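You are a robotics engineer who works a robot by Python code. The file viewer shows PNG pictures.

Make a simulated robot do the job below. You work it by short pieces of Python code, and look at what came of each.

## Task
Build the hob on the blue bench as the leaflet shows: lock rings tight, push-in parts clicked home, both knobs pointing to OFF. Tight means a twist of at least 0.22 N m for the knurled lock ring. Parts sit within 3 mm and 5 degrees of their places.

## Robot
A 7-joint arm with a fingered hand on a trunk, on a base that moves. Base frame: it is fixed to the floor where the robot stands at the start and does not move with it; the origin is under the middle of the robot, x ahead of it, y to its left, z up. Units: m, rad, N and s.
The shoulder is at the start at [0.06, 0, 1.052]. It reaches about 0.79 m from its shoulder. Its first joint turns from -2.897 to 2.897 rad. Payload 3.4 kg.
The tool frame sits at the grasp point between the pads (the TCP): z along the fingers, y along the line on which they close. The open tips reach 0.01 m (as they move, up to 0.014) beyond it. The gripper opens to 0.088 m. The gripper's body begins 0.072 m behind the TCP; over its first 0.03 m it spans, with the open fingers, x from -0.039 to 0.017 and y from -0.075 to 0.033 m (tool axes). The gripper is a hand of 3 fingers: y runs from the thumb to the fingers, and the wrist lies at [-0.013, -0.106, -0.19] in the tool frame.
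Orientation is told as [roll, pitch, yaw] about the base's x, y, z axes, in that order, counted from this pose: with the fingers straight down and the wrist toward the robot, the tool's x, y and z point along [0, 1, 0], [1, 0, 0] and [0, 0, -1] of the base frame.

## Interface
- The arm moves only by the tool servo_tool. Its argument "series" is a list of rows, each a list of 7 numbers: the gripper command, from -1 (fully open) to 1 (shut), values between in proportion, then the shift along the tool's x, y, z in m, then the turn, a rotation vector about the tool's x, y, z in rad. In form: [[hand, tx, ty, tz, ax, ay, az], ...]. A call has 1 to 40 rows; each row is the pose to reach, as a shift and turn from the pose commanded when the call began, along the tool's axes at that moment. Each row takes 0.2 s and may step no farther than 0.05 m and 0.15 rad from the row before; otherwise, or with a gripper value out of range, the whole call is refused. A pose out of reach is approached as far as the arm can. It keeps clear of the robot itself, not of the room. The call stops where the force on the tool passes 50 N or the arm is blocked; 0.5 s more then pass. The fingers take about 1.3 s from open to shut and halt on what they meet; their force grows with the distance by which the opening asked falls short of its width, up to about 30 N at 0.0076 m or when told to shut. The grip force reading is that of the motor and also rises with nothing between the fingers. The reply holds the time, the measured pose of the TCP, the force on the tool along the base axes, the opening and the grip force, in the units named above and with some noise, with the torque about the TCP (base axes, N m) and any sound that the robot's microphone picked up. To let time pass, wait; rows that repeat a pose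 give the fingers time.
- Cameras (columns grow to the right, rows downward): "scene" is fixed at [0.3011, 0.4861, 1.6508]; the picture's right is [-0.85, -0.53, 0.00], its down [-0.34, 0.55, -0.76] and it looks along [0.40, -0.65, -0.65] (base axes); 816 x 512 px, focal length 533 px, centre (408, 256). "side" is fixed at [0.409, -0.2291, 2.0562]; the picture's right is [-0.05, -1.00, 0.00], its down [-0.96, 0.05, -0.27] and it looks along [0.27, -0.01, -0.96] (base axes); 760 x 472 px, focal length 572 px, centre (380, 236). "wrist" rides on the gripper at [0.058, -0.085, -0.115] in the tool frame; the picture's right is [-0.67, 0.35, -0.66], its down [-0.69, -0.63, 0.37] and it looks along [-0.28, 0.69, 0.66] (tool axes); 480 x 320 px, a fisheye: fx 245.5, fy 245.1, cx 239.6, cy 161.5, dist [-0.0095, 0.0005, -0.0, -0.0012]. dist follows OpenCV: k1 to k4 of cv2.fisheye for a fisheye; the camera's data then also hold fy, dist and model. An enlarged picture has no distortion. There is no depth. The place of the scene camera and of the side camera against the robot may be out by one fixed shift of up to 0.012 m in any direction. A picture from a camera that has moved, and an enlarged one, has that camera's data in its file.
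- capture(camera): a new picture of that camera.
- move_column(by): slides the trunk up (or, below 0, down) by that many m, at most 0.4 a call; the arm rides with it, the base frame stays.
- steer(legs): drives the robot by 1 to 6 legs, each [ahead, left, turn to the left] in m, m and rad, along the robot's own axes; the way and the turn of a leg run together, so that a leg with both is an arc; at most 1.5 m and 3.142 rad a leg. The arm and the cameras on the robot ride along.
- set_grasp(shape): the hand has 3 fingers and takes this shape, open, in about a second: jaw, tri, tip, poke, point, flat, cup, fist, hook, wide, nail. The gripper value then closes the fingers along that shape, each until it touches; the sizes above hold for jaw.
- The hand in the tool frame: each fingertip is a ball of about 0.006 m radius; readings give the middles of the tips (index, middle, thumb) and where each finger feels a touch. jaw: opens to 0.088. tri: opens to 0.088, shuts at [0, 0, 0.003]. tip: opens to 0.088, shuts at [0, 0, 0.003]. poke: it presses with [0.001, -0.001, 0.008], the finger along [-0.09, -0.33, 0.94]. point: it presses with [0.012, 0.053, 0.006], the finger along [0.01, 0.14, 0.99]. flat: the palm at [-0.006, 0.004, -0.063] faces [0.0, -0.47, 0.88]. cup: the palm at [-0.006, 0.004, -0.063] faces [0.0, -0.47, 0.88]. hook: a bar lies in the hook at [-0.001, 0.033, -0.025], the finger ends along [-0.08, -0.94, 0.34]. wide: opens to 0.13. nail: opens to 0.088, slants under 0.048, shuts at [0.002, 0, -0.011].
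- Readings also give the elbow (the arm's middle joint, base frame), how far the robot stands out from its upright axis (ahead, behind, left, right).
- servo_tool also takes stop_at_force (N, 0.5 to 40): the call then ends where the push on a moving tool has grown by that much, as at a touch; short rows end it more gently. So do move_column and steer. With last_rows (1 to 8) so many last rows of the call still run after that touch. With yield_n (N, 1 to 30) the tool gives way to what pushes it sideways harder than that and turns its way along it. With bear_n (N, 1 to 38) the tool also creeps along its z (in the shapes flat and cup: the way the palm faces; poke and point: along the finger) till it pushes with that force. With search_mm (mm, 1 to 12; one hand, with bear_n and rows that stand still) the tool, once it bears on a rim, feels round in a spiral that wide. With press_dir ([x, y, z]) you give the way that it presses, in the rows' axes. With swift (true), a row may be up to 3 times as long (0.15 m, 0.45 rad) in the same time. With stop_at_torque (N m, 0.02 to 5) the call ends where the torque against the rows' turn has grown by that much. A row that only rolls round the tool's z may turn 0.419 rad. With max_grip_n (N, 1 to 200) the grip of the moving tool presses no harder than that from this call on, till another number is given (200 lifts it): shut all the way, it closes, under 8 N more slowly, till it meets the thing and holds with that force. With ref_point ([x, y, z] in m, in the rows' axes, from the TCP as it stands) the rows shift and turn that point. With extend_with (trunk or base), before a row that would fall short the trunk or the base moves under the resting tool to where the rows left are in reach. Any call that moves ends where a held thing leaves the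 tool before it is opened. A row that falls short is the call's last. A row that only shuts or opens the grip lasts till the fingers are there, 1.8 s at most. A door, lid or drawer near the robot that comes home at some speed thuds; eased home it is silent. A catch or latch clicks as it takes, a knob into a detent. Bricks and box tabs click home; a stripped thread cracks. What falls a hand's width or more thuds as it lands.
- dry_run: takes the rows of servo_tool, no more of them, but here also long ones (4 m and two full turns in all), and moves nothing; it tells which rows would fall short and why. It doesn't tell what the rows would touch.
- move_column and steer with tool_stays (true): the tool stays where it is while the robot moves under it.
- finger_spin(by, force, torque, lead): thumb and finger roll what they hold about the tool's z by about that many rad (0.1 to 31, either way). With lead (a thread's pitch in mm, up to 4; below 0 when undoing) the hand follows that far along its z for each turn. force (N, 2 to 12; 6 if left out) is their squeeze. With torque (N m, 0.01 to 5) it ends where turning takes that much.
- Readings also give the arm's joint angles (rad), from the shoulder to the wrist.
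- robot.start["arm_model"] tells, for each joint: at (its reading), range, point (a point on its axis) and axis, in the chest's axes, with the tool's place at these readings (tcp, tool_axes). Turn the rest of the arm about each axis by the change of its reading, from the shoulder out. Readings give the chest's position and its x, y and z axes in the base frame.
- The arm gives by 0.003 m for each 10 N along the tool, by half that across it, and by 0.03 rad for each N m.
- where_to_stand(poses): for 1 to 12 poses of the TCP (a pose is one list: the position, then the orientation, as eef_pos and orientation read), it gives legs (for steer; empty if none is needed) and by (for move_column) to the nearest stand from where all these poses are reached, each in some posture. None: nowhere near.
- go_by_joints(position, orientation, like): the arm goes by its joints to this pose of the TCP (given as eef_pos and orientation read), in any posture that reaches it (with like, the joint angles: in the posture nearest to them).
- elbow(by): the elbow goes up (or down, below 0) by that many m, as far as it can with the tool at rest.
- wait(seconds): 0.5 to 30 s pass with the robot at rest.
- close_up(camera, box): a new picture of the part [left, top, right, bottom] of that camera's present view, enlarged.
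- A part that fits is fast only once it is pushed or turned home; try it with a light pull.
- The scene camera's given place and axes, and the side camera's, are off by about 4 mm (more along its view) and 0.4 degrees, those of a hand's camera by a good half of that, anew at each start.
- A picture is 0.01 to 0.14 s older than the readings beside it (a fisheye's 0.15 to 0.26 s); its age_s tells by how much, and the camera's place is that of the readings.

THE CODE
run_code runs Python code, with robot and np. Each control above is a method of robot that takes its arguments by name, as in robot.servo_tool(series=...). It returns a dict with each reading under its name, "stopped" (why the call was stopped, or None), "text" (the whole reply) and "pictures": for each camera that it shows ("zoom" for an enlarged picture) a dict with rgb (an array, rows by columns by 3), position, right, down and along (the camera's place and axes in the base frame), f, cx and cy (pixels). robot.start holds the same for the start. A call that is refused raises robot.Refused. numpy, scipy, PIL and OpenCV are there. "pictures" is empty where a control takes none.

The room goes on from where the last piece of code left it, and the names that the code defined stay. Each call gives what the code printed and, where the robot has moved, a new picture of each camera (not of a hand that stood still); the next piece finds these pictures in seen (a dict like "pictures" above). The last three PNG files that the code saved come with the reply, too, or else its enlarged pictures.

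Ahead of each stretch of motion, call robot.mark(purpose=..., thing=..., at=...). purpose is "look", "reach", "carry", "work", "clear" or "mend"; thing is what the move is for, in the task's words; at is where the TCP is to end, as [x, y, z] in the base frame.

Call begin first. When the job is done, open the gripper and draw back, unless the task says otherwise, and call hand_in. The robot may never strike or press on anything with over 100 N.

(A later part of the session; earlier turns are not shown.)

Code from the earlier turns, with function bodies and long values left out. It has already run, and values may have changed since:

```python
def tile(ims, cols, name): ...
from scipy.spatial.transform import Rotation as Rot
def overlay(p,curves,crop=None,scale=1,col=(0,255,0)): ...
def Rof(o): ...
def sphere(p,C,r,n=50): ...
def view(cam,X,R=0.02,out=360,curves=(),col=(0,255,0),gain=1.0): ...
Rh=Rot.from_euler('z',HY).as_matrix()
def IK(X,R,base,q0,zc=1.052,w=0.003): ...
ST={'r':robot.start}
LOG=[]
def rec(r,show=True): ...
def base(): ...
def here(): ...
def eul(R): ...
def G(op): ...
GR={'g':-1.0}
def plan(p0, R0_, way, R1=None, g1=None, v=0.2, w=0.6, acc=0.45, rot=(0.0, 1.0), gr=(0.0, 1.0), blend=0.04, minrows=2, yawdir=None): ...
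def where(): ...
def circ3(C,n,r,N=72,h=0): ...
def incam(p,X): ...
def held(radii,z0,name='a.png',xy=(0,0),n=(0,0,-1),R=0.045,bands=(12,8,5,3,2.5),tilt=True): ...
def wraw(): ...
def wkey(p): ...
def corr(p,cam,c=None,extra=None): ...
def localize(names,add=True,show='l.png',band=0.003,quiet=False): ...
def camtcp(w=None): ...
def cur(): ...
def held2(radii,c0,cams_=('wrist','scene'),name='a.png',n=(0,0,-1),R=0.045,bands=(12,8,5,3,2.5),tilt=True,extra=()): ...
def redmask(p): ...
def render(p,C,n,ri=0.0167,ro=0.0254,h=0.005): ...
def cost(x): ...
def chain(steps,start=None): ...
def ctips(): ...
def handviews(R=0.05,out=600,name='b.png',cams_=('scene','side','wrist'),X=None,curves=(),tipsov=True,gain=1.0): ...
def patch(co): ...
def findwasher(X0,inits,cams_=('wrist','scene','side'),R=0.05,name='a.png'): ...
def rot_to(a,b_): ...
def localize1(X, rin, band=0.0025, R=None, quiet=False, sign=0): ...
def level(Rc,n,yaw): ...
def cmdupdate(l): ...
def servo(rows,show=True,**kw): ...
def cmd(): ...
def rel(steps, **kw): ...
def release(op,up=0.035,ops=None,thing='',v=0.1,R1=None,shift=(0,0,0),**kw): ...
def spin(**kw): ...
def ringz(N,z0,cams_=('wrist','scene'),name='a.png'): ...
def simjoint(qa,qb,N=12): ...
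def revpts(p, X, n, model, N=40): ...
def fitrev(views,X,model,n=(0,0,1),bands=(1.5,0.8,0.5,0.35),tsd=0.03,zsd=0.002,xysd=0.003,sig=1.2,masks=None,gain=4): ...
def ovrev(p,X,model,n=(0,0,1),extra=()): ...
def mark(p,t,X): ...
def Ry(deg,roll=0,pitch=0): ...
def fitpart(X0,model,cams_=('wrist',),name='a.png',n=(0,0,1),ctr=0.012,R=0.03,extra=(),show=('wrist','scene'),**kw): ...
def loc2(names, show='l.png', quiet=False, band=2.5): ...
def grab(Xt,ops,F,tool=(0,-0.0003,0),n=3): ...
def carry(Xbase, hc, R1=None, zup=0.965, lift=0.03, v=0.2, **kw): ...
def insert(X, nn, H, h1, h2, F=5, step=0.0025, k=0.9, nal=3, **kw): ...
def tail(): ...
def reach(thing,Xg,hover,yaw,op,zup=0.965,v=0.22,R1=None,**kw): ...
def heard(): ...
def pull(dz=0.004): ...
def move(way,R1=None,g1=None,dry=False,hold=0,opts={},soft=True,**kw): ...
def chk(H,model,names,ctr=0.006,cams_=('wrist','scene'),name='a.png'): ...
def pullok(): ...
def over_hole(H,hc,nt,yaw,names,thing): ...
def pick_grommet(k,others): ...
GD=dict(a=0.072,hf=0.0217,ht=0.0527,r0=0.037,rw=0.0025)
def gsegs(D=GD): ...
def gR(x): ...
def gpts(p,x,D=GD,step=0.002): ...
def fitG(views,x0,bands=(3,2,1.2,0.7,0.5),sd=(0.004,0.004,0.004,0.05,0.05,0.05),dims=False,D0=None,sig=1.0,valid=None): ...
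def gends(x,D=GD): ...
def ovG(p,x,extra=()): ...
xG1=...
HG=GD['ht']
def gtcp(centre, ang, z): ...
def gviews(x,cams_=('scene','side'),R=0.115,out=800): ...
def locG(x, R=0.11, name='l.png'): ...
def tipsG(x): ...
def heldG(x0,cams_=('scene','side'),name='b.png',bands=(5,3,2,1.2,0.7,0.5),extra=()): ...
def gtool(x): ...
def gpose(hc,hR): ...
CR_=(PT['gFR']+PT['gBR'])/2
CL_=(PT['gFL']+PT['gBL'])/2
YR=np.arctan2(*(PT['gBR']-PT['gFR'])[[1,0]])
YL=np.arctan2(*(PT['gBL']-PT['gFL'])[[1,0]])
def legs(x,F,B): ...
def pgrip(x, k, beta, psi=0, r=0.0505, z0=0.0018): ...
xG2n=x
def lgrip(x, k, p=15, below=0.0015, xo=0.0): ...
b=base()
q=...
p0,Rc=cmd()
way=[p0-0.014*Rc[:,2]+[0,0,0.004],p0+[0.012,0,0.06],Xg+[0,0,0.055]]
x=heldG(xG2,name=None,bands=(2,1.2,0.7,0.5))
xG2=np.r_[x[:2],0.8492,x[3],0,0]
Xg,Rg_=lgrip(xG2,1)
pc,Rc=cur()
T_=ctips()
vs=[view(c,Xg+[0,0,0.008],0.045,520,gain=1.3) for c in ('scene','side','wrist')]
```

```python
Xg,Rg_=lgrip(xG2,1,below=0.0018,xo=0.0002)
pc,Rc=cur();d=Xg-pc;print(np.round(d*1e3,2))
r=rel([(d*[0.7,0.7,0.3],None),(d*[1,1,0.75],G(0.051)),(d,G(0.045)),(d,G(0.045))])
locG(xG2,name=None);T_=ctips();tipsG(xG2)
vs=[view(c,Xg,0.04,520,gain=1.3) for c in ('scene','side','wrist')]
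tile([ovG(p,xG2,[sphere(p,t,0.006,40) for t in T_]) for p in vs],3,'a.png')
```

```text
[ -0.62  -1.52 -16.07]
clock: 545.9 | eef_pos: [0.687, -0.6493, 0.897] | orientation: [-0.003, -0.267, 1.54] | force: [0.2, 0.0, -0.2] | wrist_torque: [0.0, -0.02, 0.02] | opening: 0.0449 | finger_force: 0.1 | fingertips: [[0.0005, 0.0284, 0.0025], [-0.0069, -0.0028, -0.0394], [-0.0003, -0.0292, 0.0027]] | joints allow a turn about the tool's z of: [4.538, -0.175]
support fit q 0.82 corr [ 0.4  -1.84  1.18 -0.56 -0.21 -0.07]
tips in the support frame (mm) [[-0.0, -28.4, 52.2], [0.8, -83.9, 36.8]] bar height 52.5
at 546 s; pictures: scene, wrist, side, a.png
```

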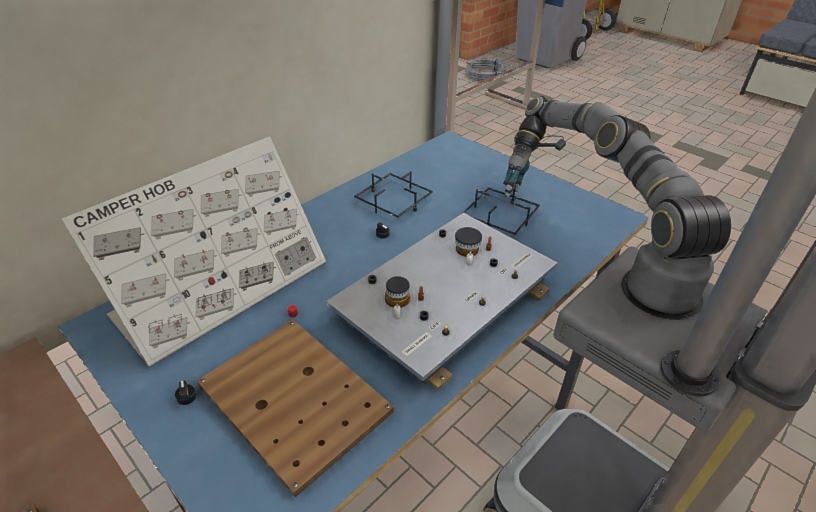

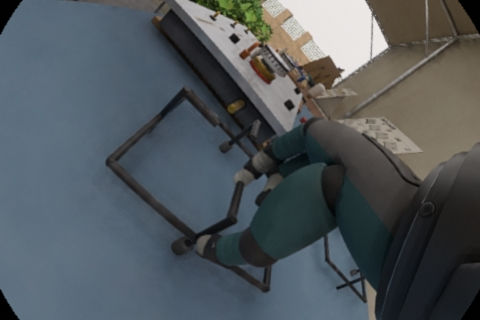

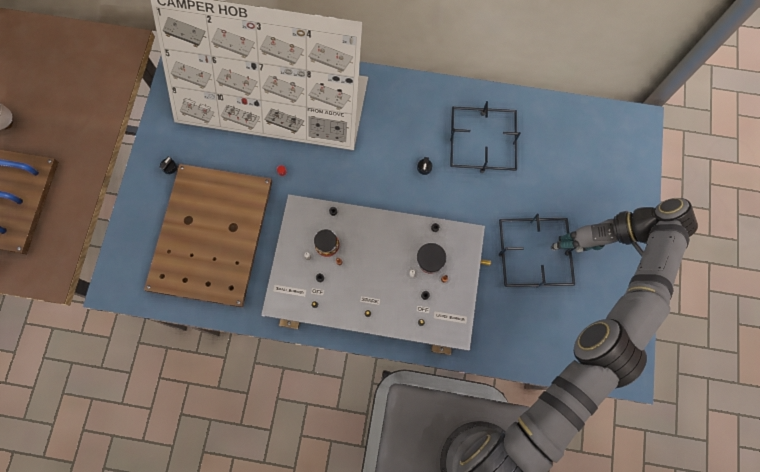

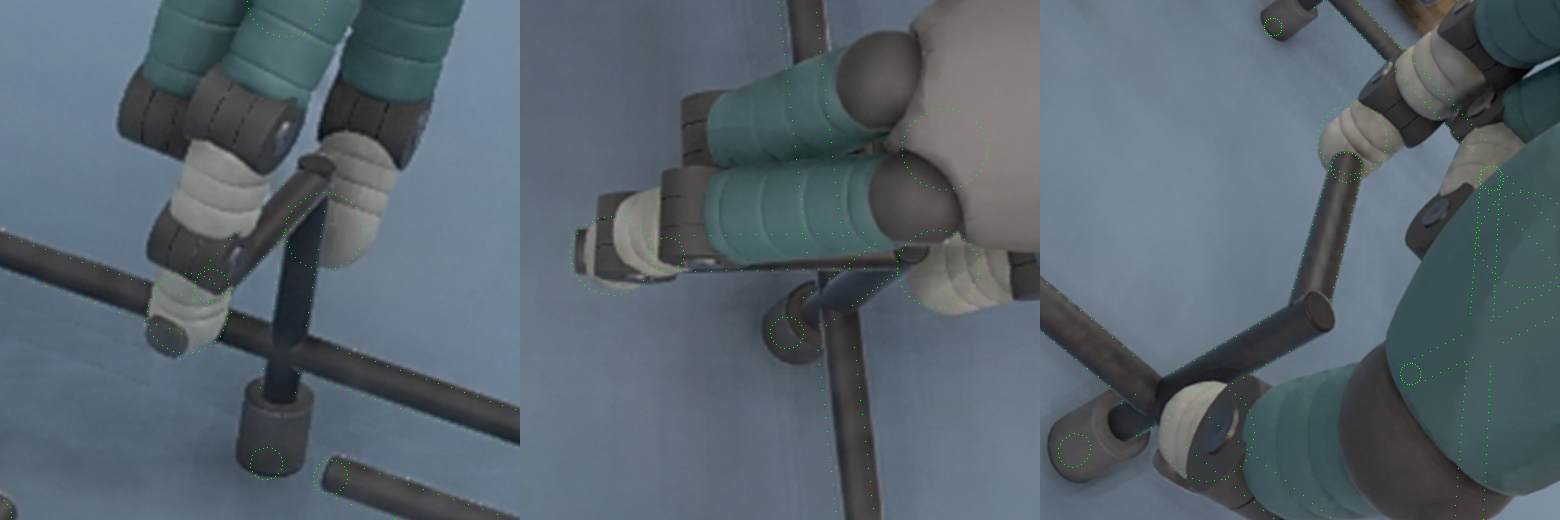

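```python
x=heldG(xG2,name=None,bands=(3,2,1.2,0.7,0.5));xG2=np.r_[x[:2],0.8492,x[3],0,0]
locG(xG2,name=None);T_=ctips();tipsG(xG2)
vs=[view(c,Xg,0.04,520,gain=1.3) for c in ('scene','side','wrist')]
tile([ovG(p,xG2,[sphere(p,t,0.006,40) for t in T_]) for p in vs],3,'a.png')
Xg,Rg_=lgrip(xG2,1,below=0.0018,xo=0.0002);pc,Rc=cur();print('to go, tool axes',np.round(Rc.T@(Xg-pc)*1e3,2),np.degrees(Rot.from_matrix(Rg_@Rc.T).as_rotvec()).round(2))
```

```text
support [ 0.6879 -0.5915  0.8491] yaw -1.78 tilt rotvec deg [-0.01 -0.03] q 0.8
support fit q 0.83 corr [ 0.2  -1.15  0.2  -0.23 -0.11 -0.05]
tips in the support frame (mm) [[-0.0, -28.4, 52.1], [0.8, -83.9, 36.8]] bar height 52.5
to go, tool axes [0.29 0.32 0.4 ] [-0.25  0.11  0.01]
at 546 s; pictures: a.png
```

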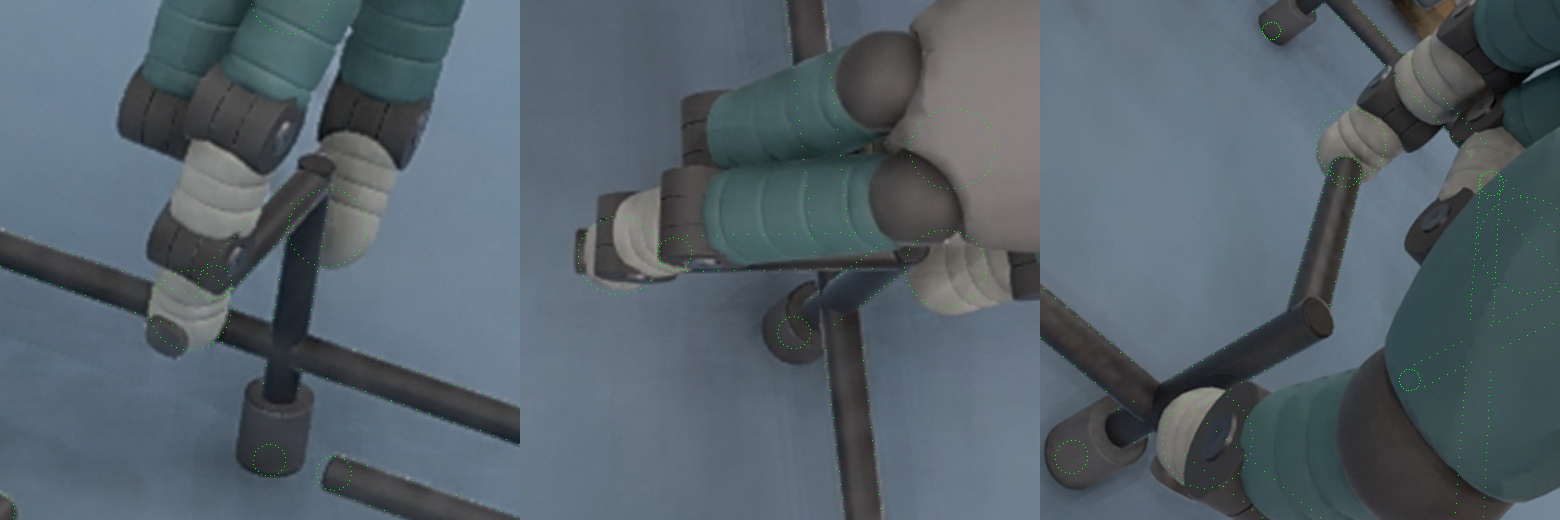

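```python
d=Rc@np.array([0.0003,0.0011,0.0010])
r=rel([(d,None),(d,G(0.038)),(d,G(0.027)),(d,G(0.027))],max_grip_n=7.5)
x=heldG(xG2,name=None,bands=(3,2,1.2,0.7,0.5));locG(x,name=None);T_=ctips();tipsG(x)
vs=[view(c,Xg,0.04,520,gain=1.3) for c in ('scene','side','wrist')]
tile([ovG(p,x,[sphere(p,t,0.006,40) for t in T_]) for p in vs],3,'a.png')
```

```text
clock: 547.3 | eef_pos: [0.6857, -0.6468, 0.8961] | orientation: [-0.003, -0.265, 1.539] | force: [-0.4, 0.0, -0.1] | mean force: [-0.36, -0.32, 0.06] | wrist_torque: [-0.1, 0.01, 0.01] | opening: 0.0351 | finger_force: 7.5 | fingertips: [[-0.0004, 0.023, 0.0024], [-0.0075, -0.0033, -0.0454], [-0.0002, -0.0252, 0.0025]] | touch: [[-0.0005, 0.0199, 0.0023], -, [-0.002, -0.0204, 0.0038]] | joints allow a turn about the tool's z of: [4.538, -0.175]
support [ 0.688  -0.5914  0.849 ] yaw -1.66 tilt rotvec deg [ 0.   -0.03] q 0.77
support fit q 0.82 corr [-0.88 -0.77  1.1   0.2  -0.77 -0.07]
tips in the support frame (mm) [[-0.5, -32.3, 50.3], [-0.8, -78.8, 37.6]] bar height 52.5
at 547 s; pictures: scene, wrist, side, a.png
```

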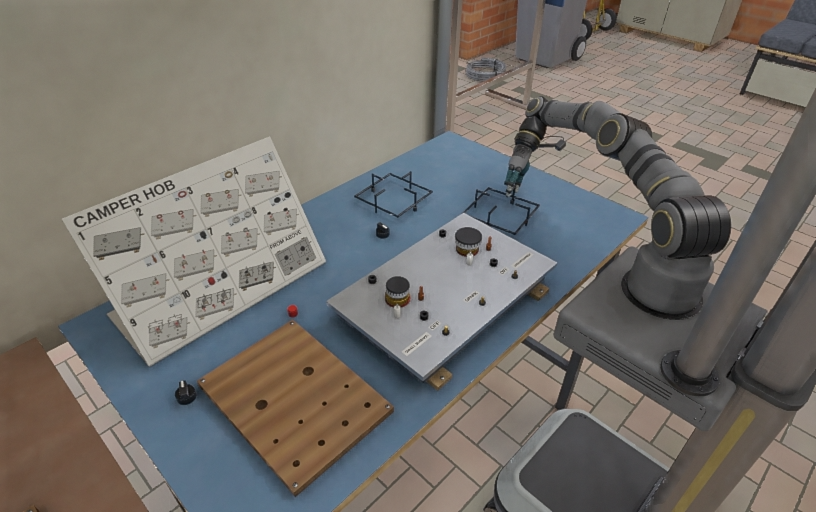

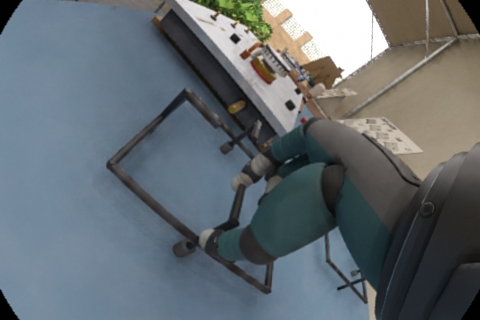

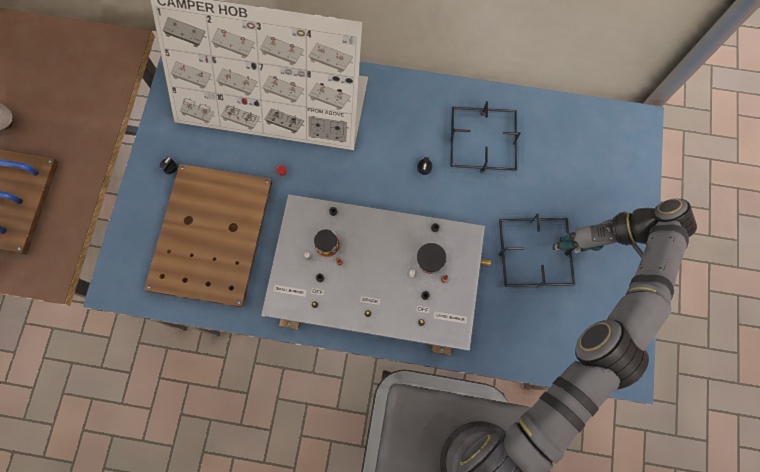

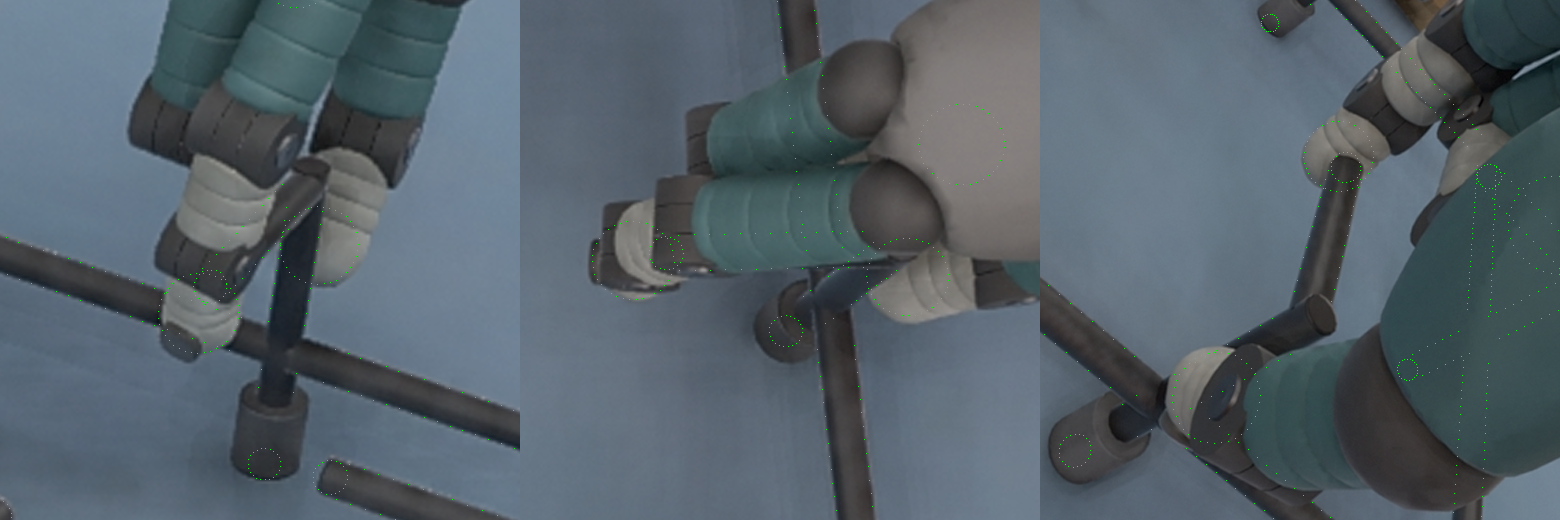

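```python
Xp,Rp=lgrip(np.r_[CR_[:2],0.9096,YR,0,0],1)
mark('carry','pan support',Xp)
r=rel([([0,0,z],None) for z in (0,0.001,0.003,0.007,0.011,0.014,0.015,0.015)],max_grip_n=10.5)
x1=heldG(xG2+[0,0,0.009,0,0,0],name=None)
va=[view(c,here()[0],0.035,520,gain=1.3)['rgb'] for c in ('scene','side','wrist')]
for i in range(2):
    rec(robot.wait(seconds=2.5));x2=heldG(x1,name='b.png' if i else None,bands=(2,1.2,0.7,0.5))
vb=[view(c,here()[0],0.035,520,gain=1.3)['rgb'] for c in ('scene','side','wrist')]
tile(va+vb,3,'a.png')
```

```text
clock: 549.1 | eef_pos: [0.688, -0.6466, 0.909] | orientation: [-0.003, -0.262, 1.548] | force: [0.2, -1.3, -2.5] | wrist_torque: [-0.1, 0.02, 0.0] | opening: 0.0351 | finger_force: 11.0 | fingertips: [[-0.0004, 0.023, 0.0024], [-0.0074, -0.0016, -0.0488], [-0.0001, -0.0235, 0.0017]] | touch: [[0.0006, 0.0194, 0.0019], -, [-0.0002, -0.0211, 0.0038]] | joints allow a turn about the tool's z of: [4.538, -0.175]
support [ 0.6869 -0.5912  0.8619] yaw 0.24 tilt rotvec deg [-0.81  0.65] q 0.83
clock: 551.6 | eef_pos: [0.688, -0.6466, 0.909] | orientation: [-0.003, -0.262, 1.548] | force: [0.1, 0.0, -2.7] | mean force: [-0.21, 0.07, -2.04] | wrist_torque: [-0.09, 0.03, 0.03] | opening: 0.0351 | finger_force: 9.6 | fingertips: [[-0.0004, 0.023, 0.0024], [-0.0074, -0.0016, -0.0488], [-0.0001, -0.0235, 0.0017]] | touch: [[0.0, 0.0201, 0.0022], -, [0.0, -0.0213, 0.0043]]
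support [ 0.6877 -0.5913  0.862 ] yaw 0.02 tilt rotvec deg [-0.87 -0.23] q 0.84
clock: 554.1 | eef_pos: [0.688, -0.6466, 0.909] | orientation: [-0.003, -0.262, 1.548] | force: [-0.5, 0.8, -1.1] | mean force: [-0.11, 0.03, -2.06] | wrist_torque: [-0.1, -0.01, 0.02] | opening: 0.0351 | finger_force: 10.2 | fingertips: [[-0.0004, 0.023, 0.0024], [-0.0074, -0.0016, -0.0488], [-0.0001, -0.0235, 0.0017]] | touch: [[0.0004, 0.0205, 0.0026], -, [0.0008, -0.0209, 0.0037]]
support [ 0.6873 -0.5913  0.862 ] yaw 0.12 tilt rotvec deg [-0.86  0.17] q 0.83
at 554 s; pictures: scene, wrist, side, b.png, a.png
```

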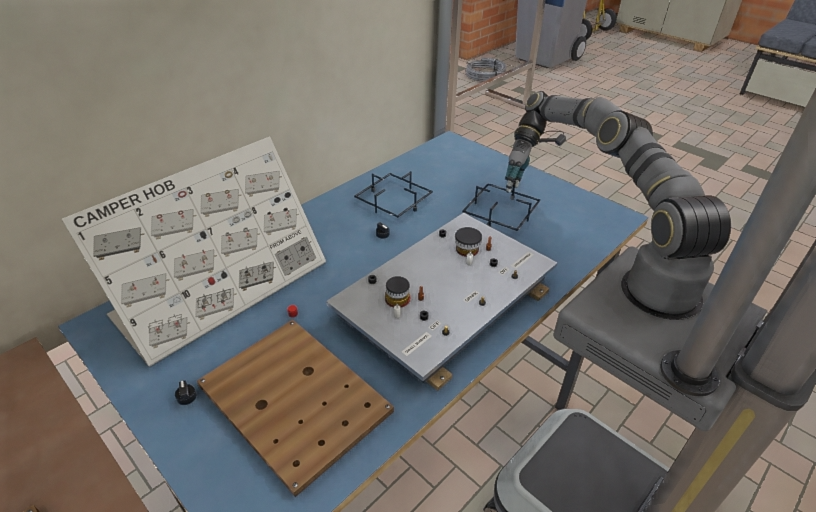

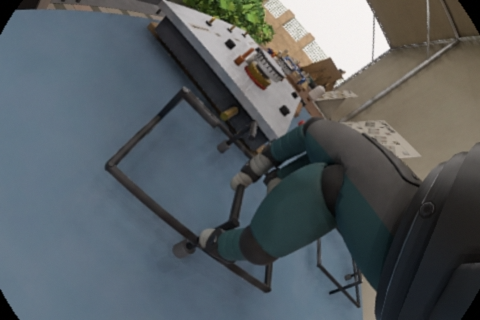

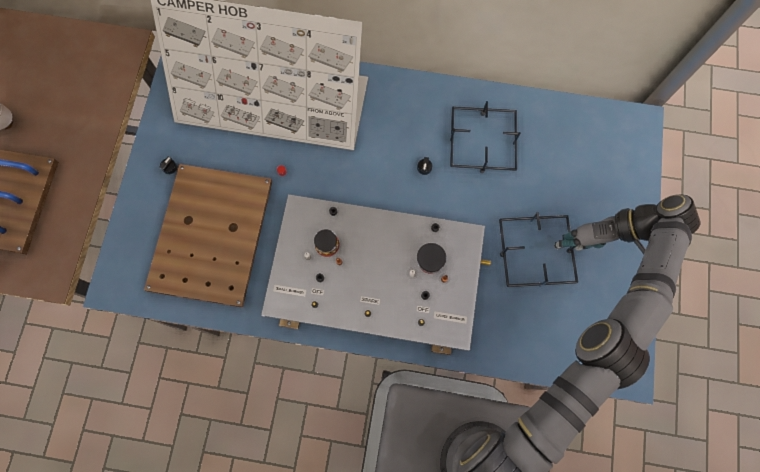

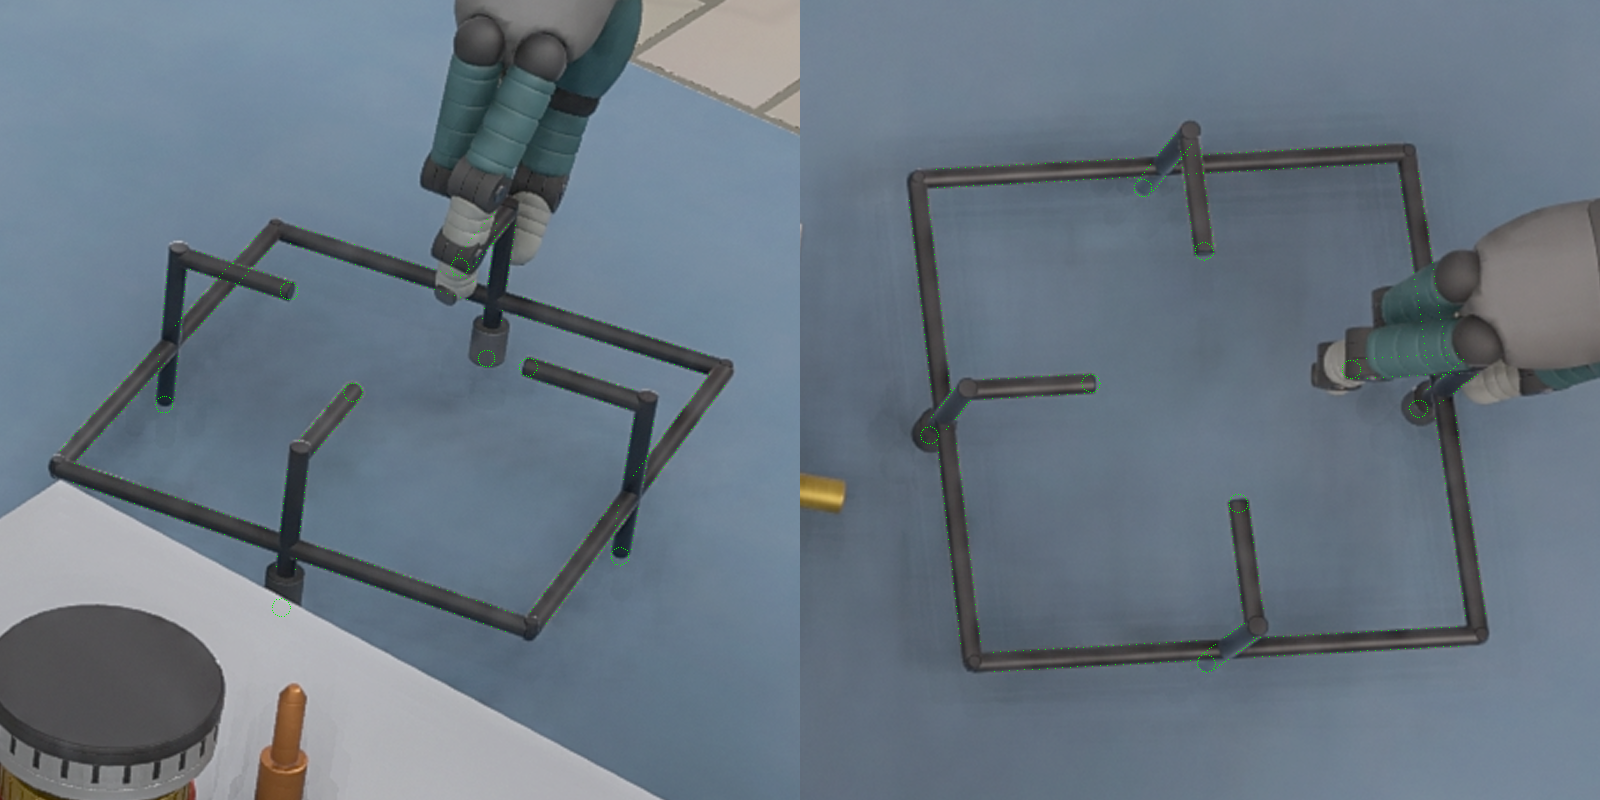

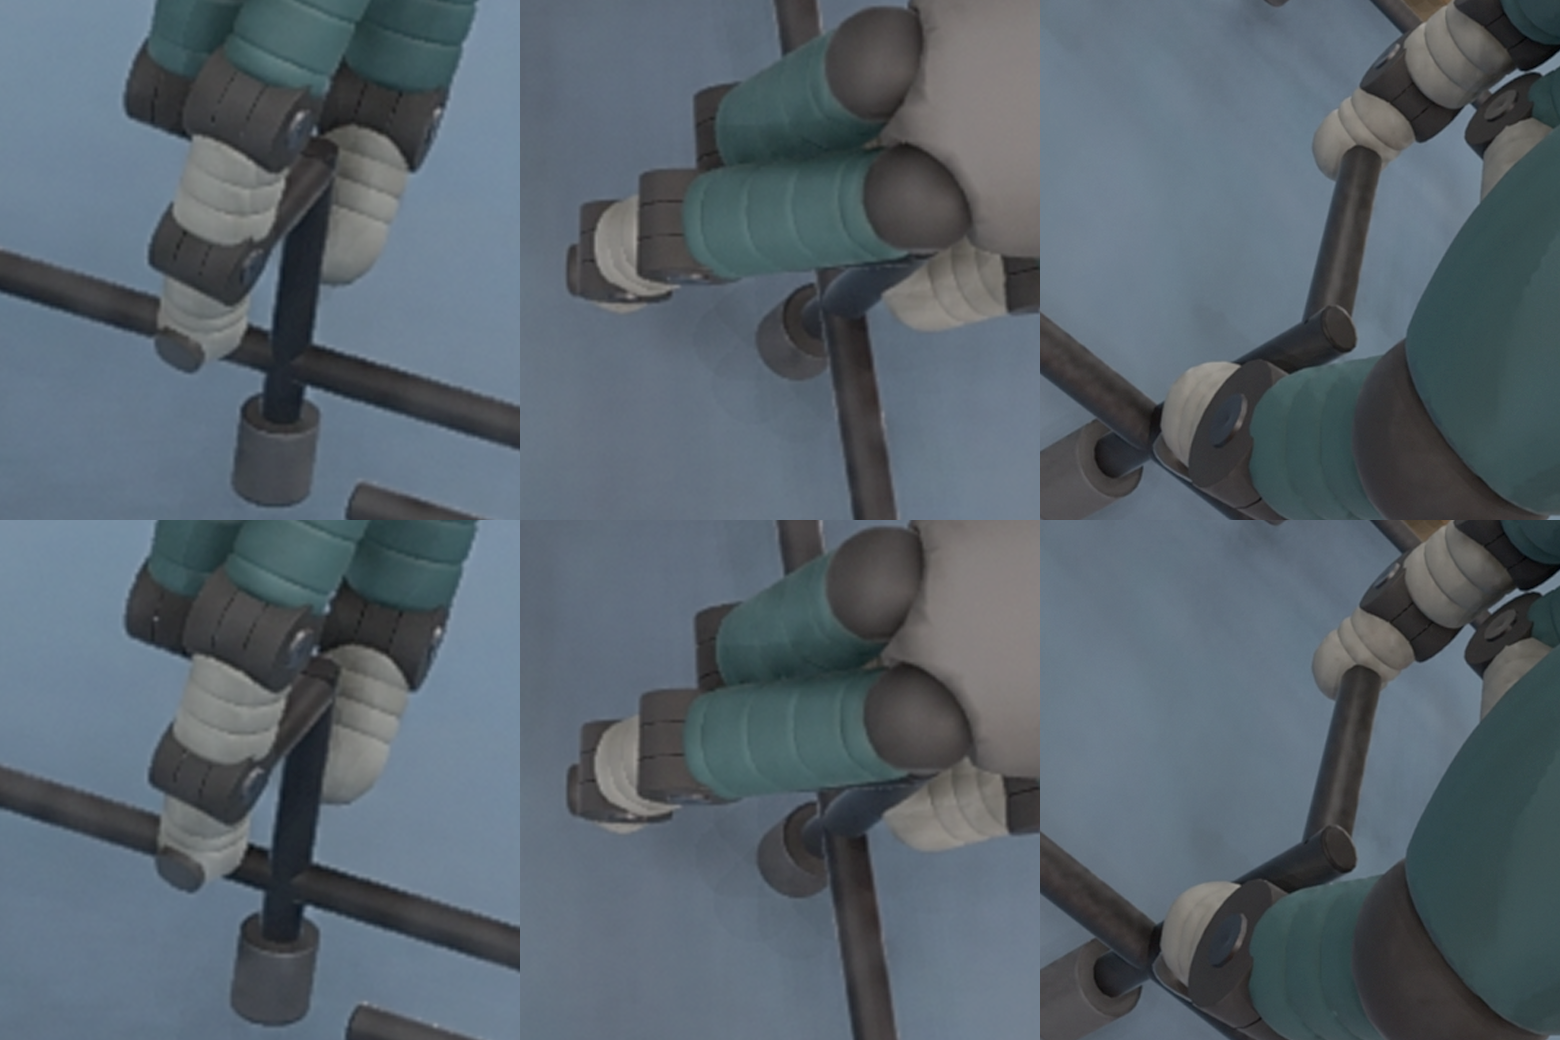

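```python
xh=x2.copy();xh[3]=np.radians(0.1);xh[5]=np.radians(0.1)
hc,hR=gtool(xh)
def gtarget(C,yaw,z,hc,hR):
    Rg=Rot.from_euler('z',yaw).as_matrix();R=Rg@hR.T;return np.r_[C[:2],z]-R@hc,R
Xt,Rt=gtarget(CR_,YR,0.927,hc,hR);p0,Rc=cmd();zc_=Xt[2]+0.038
way=[np.r_[(p0+Rh@np.array([-0.045,0.004,0]))[:2],zc_],np.r_[Xt[:2],zc_],Xt]
kw=dict(R1=Rt,v=0.1,acc=0.1,w=0.2,rot=(0.15,0.8),blend=[(0.04,0.035),(0.022,0.018)])
rows=move(way,dry=True,**kw)
P_=plan(p0,Rc,way,**kw)
for p,R,g in P_[::2]: print(np.round(Rh.T@(p+R@hc),3),end=' ')
print(np.round(eul(Rt),3))
```

```text
25 every row is in reach
[ 0.797 -0.431  0.864] [ 0.79  -0.431  0.878] [ 0.778 -0.43   0.907] [ 0.763 -0.426  0.942] [ 0.752 -0.399  0.964] [ 0.748 -0.36   0.965] [ 0.744 -0.322  0.965] [ 0.74  -0.283  0.965] [ 0.736 -0.244  0.965] [ 0.73  -0.21   0.958] [ 0.73  -0.207  0.935] [ 0.73  -0.207  0.927] [-0.003 -0.279  1.322]
at 554 s; pictures: scene, wrist, side
```

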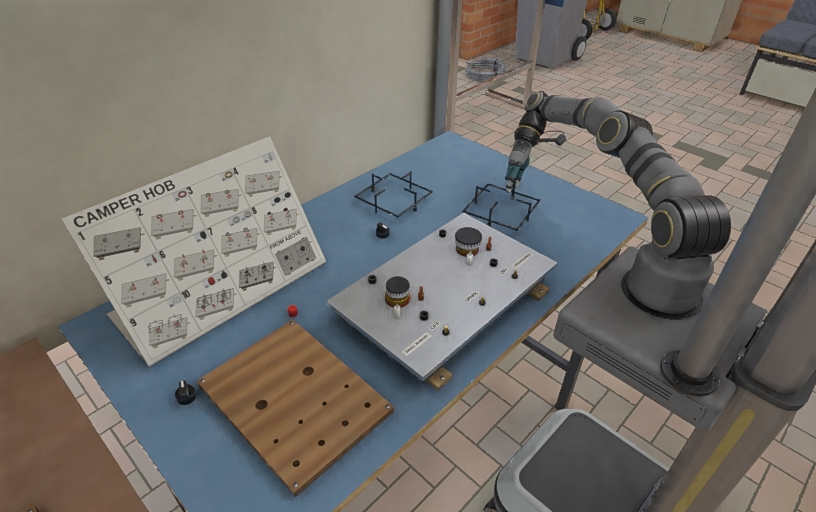

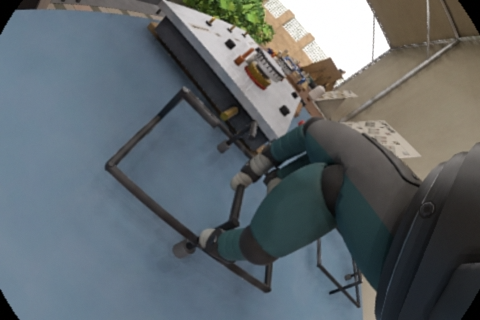

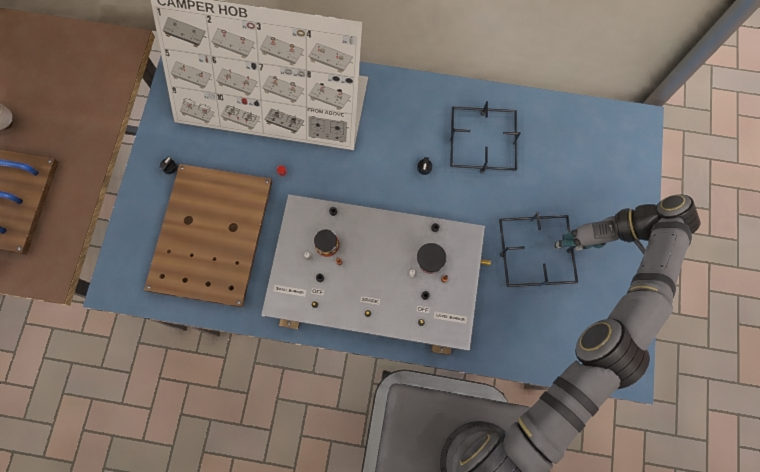

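```python
print(ST['r']['clock'],ST['r']['eef_pos'],len(LOG))
assert abs(ST['r']['clock']-554.1)<0.2
mark('carry','pan support',Xt)
r=move(way,hold=2,**kw)
if not r['stopped']:
    x=heldG(gpose(hc,hR),bands=(3,2,1.2,0.7,0.5));legs(x,'gFR','gBR')
```

```text
554.1 [0.688, -0.6466, 0.909] 167
clock: 556.0 | eef_pos: [0.659, -0.638, 0.9752] | orientation: [-0.002, -0.264, 1.527] | force: [0.7, -0.2, 0.4] | wrist_torque: [0.0, 0.06, 0.02] | opening: 0.0236 | finger_force: 0.0 | fingertips: [[0.0005, 0.0202, 0.0038], [-0.0068, -0.0031, -0.0416], [-0.0006, -0.0198, 0.0025]] | joints allow a turn about the tool's z of: [2.094, -0.349] | stopped in row 8: the held thing left the tool; the commanded pose is now the measured one
at 556 s; pictures: scene, wrist, side
```

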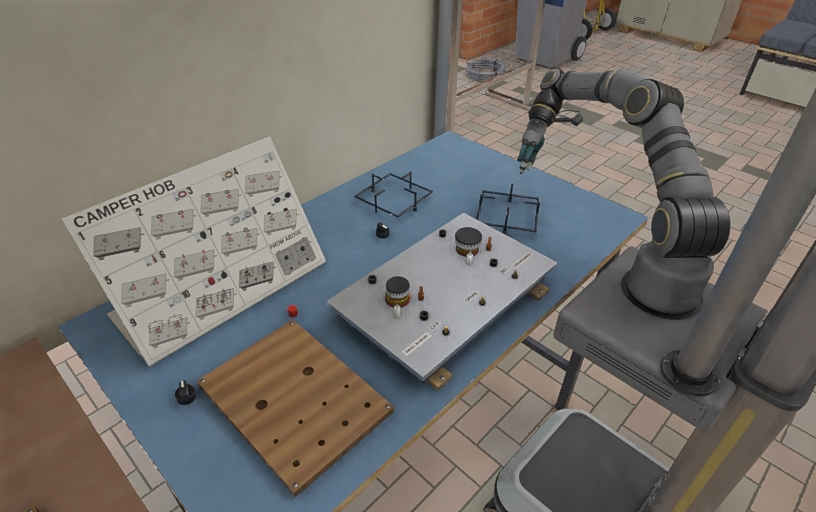

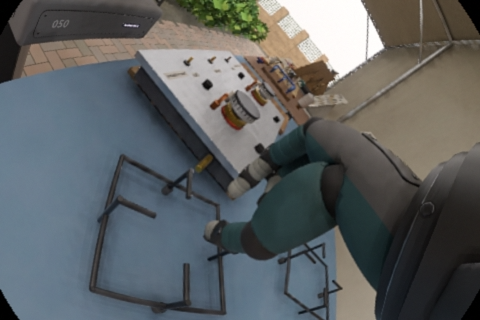

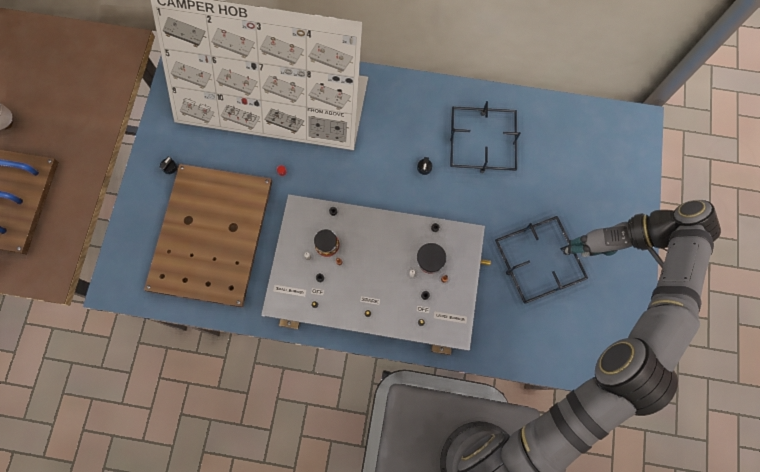

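```python
best=None
for yw in (14,19,24):
    x0=np.r_[0.678,-0.597,0.8492,np.radians(yw),0,0]
    vs=gviews(x0,R=0.13);x,q_=fitG(vs,x0,bands=(12,8,5,3,2,1.2,0.7,0.5),sd=(0.02,0.02,0.0005,0.2,0.003,0.003));print(np.round(x,4),np.degrees(x[3]),q_)
    if best is None or q_>best[1]: best=(x,q_)
x=best[0];tile([ovG(p,x) for p in vs],2,'b.png');xG2=np.r_[x[:2],0.8492,x[3],0,0];print(Rh.T@xG2[:3])
print(ST['r']['text'])
def hgrip(x,k,beta=0,r=0.050,at=(0,0.012,-0.040)):
    # hook around top bar k; tool x points outward along the bar; the bar's axis passes the tool point 'at'
    Rg=gR(x)@Rot.from_euler('z',(k-1)*np.pi/2).as_matrix();R=Rg@Rof([0,np.radians(beta),0])
    B=x[:3]+Rg@np.array([0,r,HG]);return B-R@np.array(at),R,B
b=base();q=np.array(ST['r']['joint angles'])
for zc in (1.09,0.98):
  for beta in (0,20):
    for x in (xG2+[0,0,0.1,0,0,0],xG2,np.r_[CR_[:2],0.969,YR,0,0],np.r_[CR_[:2],0.9096,YR,0,0]):
        X,R,B=hgrip(x,1,beta);qq,e1,e2=IK(X,R,b,np.array([0,0.2,0,2,0.2,0.6,-0.5]),zc=zc);print(zc,beta,np.round(X,3),np.round(qq,2).tolist(),round(e1*1e3,1),round(e2,3))
```

```text
[ 0.6716 -0.5992  0.8491  0.3203 -0.0004 -0.0005] 18.34987284167254 0.8026548672566372
[ 0.6716 -0.5992  0.8491  0.3203 -0.0004 -0.0006] 18.351014426017834 0.8061674008810573
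[ 0.6716 -0.5992  0.8491  0.3203 -0.0004 -0.0006] 18.350937819519377 0.7980599647266314
[ 0.7838 -0.4425  0.8492]
clock: 556.0
eef_pos: [0.659, -0.638, 0.9752]
orientation: [-0.002, -0.264, 1.527]
force: [0.7, -0.2, 0.4]
wrist_torque: [0.0, 0.06, 0.02]
opening: 0.0236
finger_force: 0.0
shape: tip
fingertips: [[0.0005, 0.0202, 0.0038], [-0.0068, -0.0031, -0.0416], [-0.0006, -0.0198, 0.0025]]
joint angles: [0.777, 0.995, 0.464, 0.997, 0.347, 1.749, -2.182]
elbow: [0.421, -0.6126, 1.207]
joints allow a turn about the tool's z of: [2.094, -0.349]
trunk travel left (down, up): [-0.564, 0.026]
robot x, y, heading: [0.2199, -0.4112, -0.218]
stands out: [0.57, 0.248, 0.274, 0.331]
chest position: [0.2213, -0.4079, 1.09]
chest axes: [[0.9754, -0.2203, -0.0006], [0.2203, 0.9754, 0.0003], [0.0005, -0.0004, 1.0]]
stopped in row 8: the held thing left the tool; the commanded pose is now the measured one
1.09 0 [ 0.645 -0.556  0.962] [0.34, 0.15, -0.03, 2.18, 0.99, 0.61, -1.68] 0.0 0.0
1.09 0 [ 0.645 -0.556  0.862] [0.48, 0.46, 0.13, 2.2, 1.43, 0.45, -2.24] 0.0 0.0
1.09 0 [ 0.668 -0.306  0.982] [-0.46, 0.07, 0.19, 2.21, -0.91, 0.49, 1.39] 0.0 0.0
1.09 0 [ 0.668 -0.306  0.922] [-1.73, 0.53, -1.18, 2.25, 0.44, 0.17, 0.32] 0.0 0.0
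1.09 20 [ 0.632 -0.56   0.968] [0.21, 0.21, -0.03, 1.98, 0.31, 0.75, -0.98] 0.0 0.0
1.09 20 [ 0.632 -0.56   0.868] [0.38, 0.46, 0.16, 2.04, 0.32, 0.46, -1.05] 0.0 0.0
1.09 20 [ 0.655 -0.303  0.988] [-0.47, 0.17, 0.08, 1.97, -0.24, 0.76, 0.71] 0.0 0.0
1.09 20 [ 0.655 -0.303  0.929] [-0.66, 0.29, -0.12, 2.03, -0.22, 0.58, 0.71] 0.0 0.0
0.98 0 [ 0.645 -0.556  0.962] [0.14, -0.05, -0.21, 2.02, 0.66, 0.85, -1.27] 0.0 0.0
0.98 0 [ 0.645 -0.556  0.862] [0.31, 0.13, -0.05, 2.17, 0.95, 0.63, -1.64] 0.0 0.0
0.98 0 [ 0.668 -0.306  0.982] [-0.11, -0.12, 0.5, 2.02, -0.46, 0.74, 0.89] 0.0 0.0
0.98 0 [ 0.668 -0.306  0.922] [-0.26, -0.03, 0.38, 2.14, -0.67, 0.6, 1.12] 0.0 0.0
0.98 20 [ 0.632 -0.56   0.968] [0.14, 0.07, -0.1, 1.78, 0.24, 1.08, -0.87] 0.0 0.0
0.98 20 [ 0.632 -0.56   0.868] [0.2, 0.2, -0.04, 1.97, 0.31, 0.78, -0.97] 0.0 0.0
0.98 20 [ 0.655 -0.303  0.988] [-0.33, 0.06, 0.23, 1.74, -0.19, 1.1, 0.62] 0.0 0.0
0.98 20 [ 0.655 -0.303  0.929] [-0.38, 0.1, 0.18, 1.88, -0.22, 0.92, 0.67] 0.0 0.0
at 556 s; pictures: b.png
```

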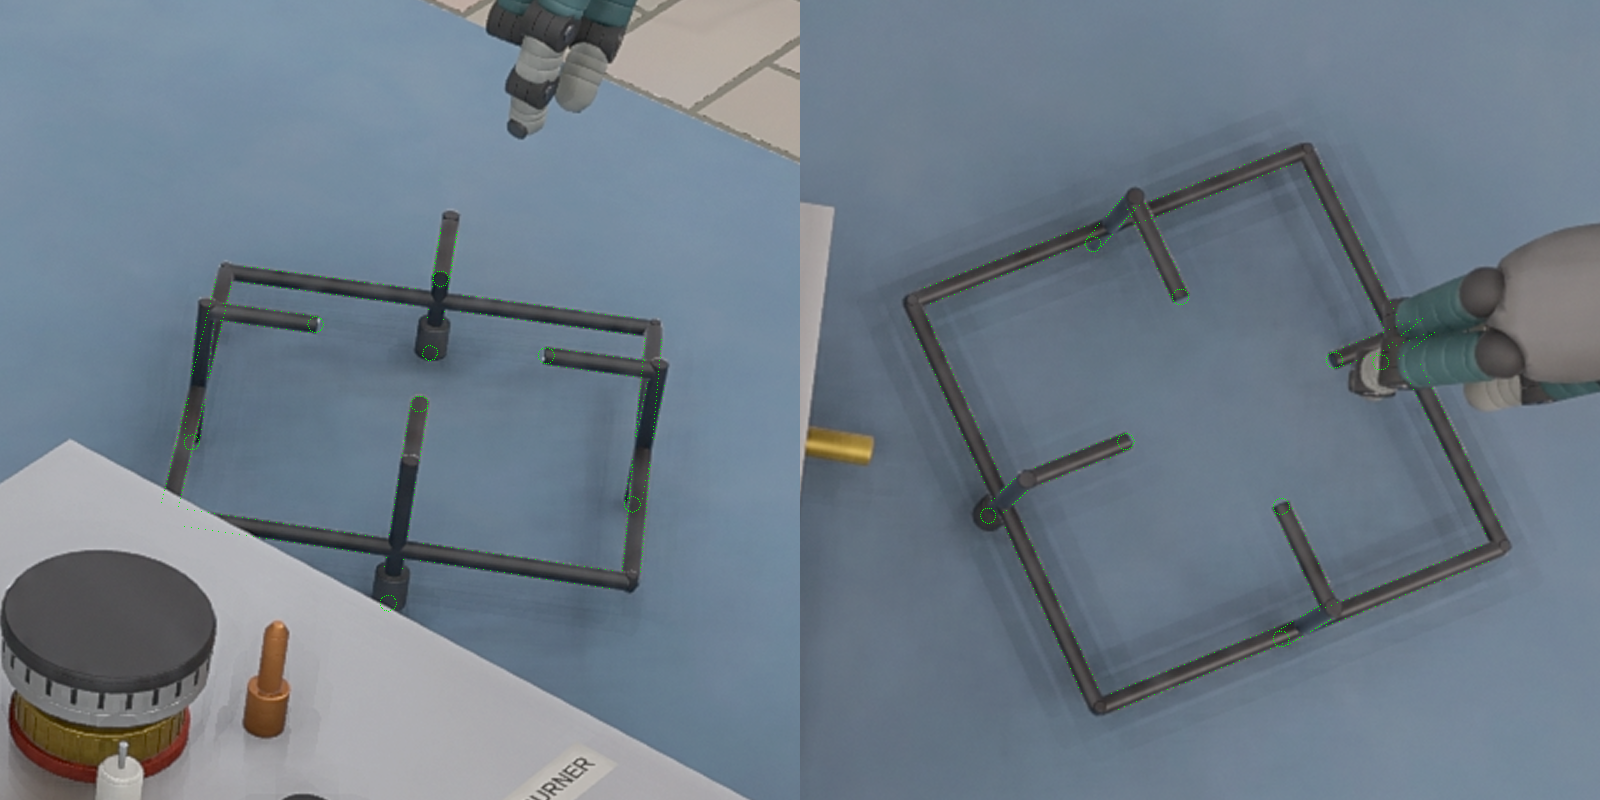

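```python
Xg,Rg_,Bg=hgrip(xG2,1,15)
mark('mend','pan support',Xg)
Xh=np.r_[Xg[:2],0.94]
r=move([Xh+[0.003,-0.03,0.02],Xh],R1=Rg_,g1=G(0.04),rot=(0,0.95),v=0.16,w=0.7,blend=0.03)
rec(robot.set_grasp(shape='hook'));GR['g']=-1;LOG[-1]['reset']=True;cmdupdate(LOG[-1])
HK={-1:np.array(ST['r']['fingertips'])}
def prof(name='a.png',extra=None,R=0.06):
    pc,Rc=cur();c=pc+Rc@np.array([0.005,0.015,-0.04]);T_=pc+np.array(ST['r']['fingertips'])@Rc.T
    grid=[pc+np.array([[0.005,y,z] for z in np.linspace(-0.08,0,41)])@Rc.T for y in np.arange(-0.02,0.061,0.02)]+[pc+np.array([[0.005,y,z] for y in np.linspace(-0.02,0.06,41)])@Rc.T for z in np.arange(-0.08,0.001,0.02)]
    vs=[view(c_,c,R,760,gain=1.4) for c_ in ('scene','wrist')]
    tile([overlay(p,(grid if i==0 else [])+[sphere(p,t,0.006,40) for t in T_]+list(extra or [])) for i,p in enumerate(vs)],2,name)
prof()
```

```text
clock: 559.6 | eef_pos: [0.6338, -0.5576, 0.9406] | orientation: [-0.004, 0.259, 0.322] | force: [0.2, -0.2, 0.0] | wrist_torque: [0.01, 0.03, -0.01] | opening: 0.0377 | finger_force: 0.0 | fingertips: [[-0.0006, 0.0249, 0.0041], [-0.0071, -0.0028, -0.0404], [0.0001, -0.0271, 0.0028]] | joints allow a turn about the tool's z of: [0.349, -2.618]
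clock: 561.2 | eef_pos: [0.6337, -0.5575, 0.9406] | orientation: [-0.004, 0.259, 0.322] | force: [-0.3, -0.4, 0.3] | wrist_torque: [-0.01, -0.01, -0.03] | opening: 0.0399 | finger_force: 0.1 | fingertips: [[0.0064, 0.0288, -0.0129], [-0.0084, 0.0331, -0.008], [0.0407, 0.0405, -0.0353]]
at 561 s; pictures: scene, wrist, side, a.png
```

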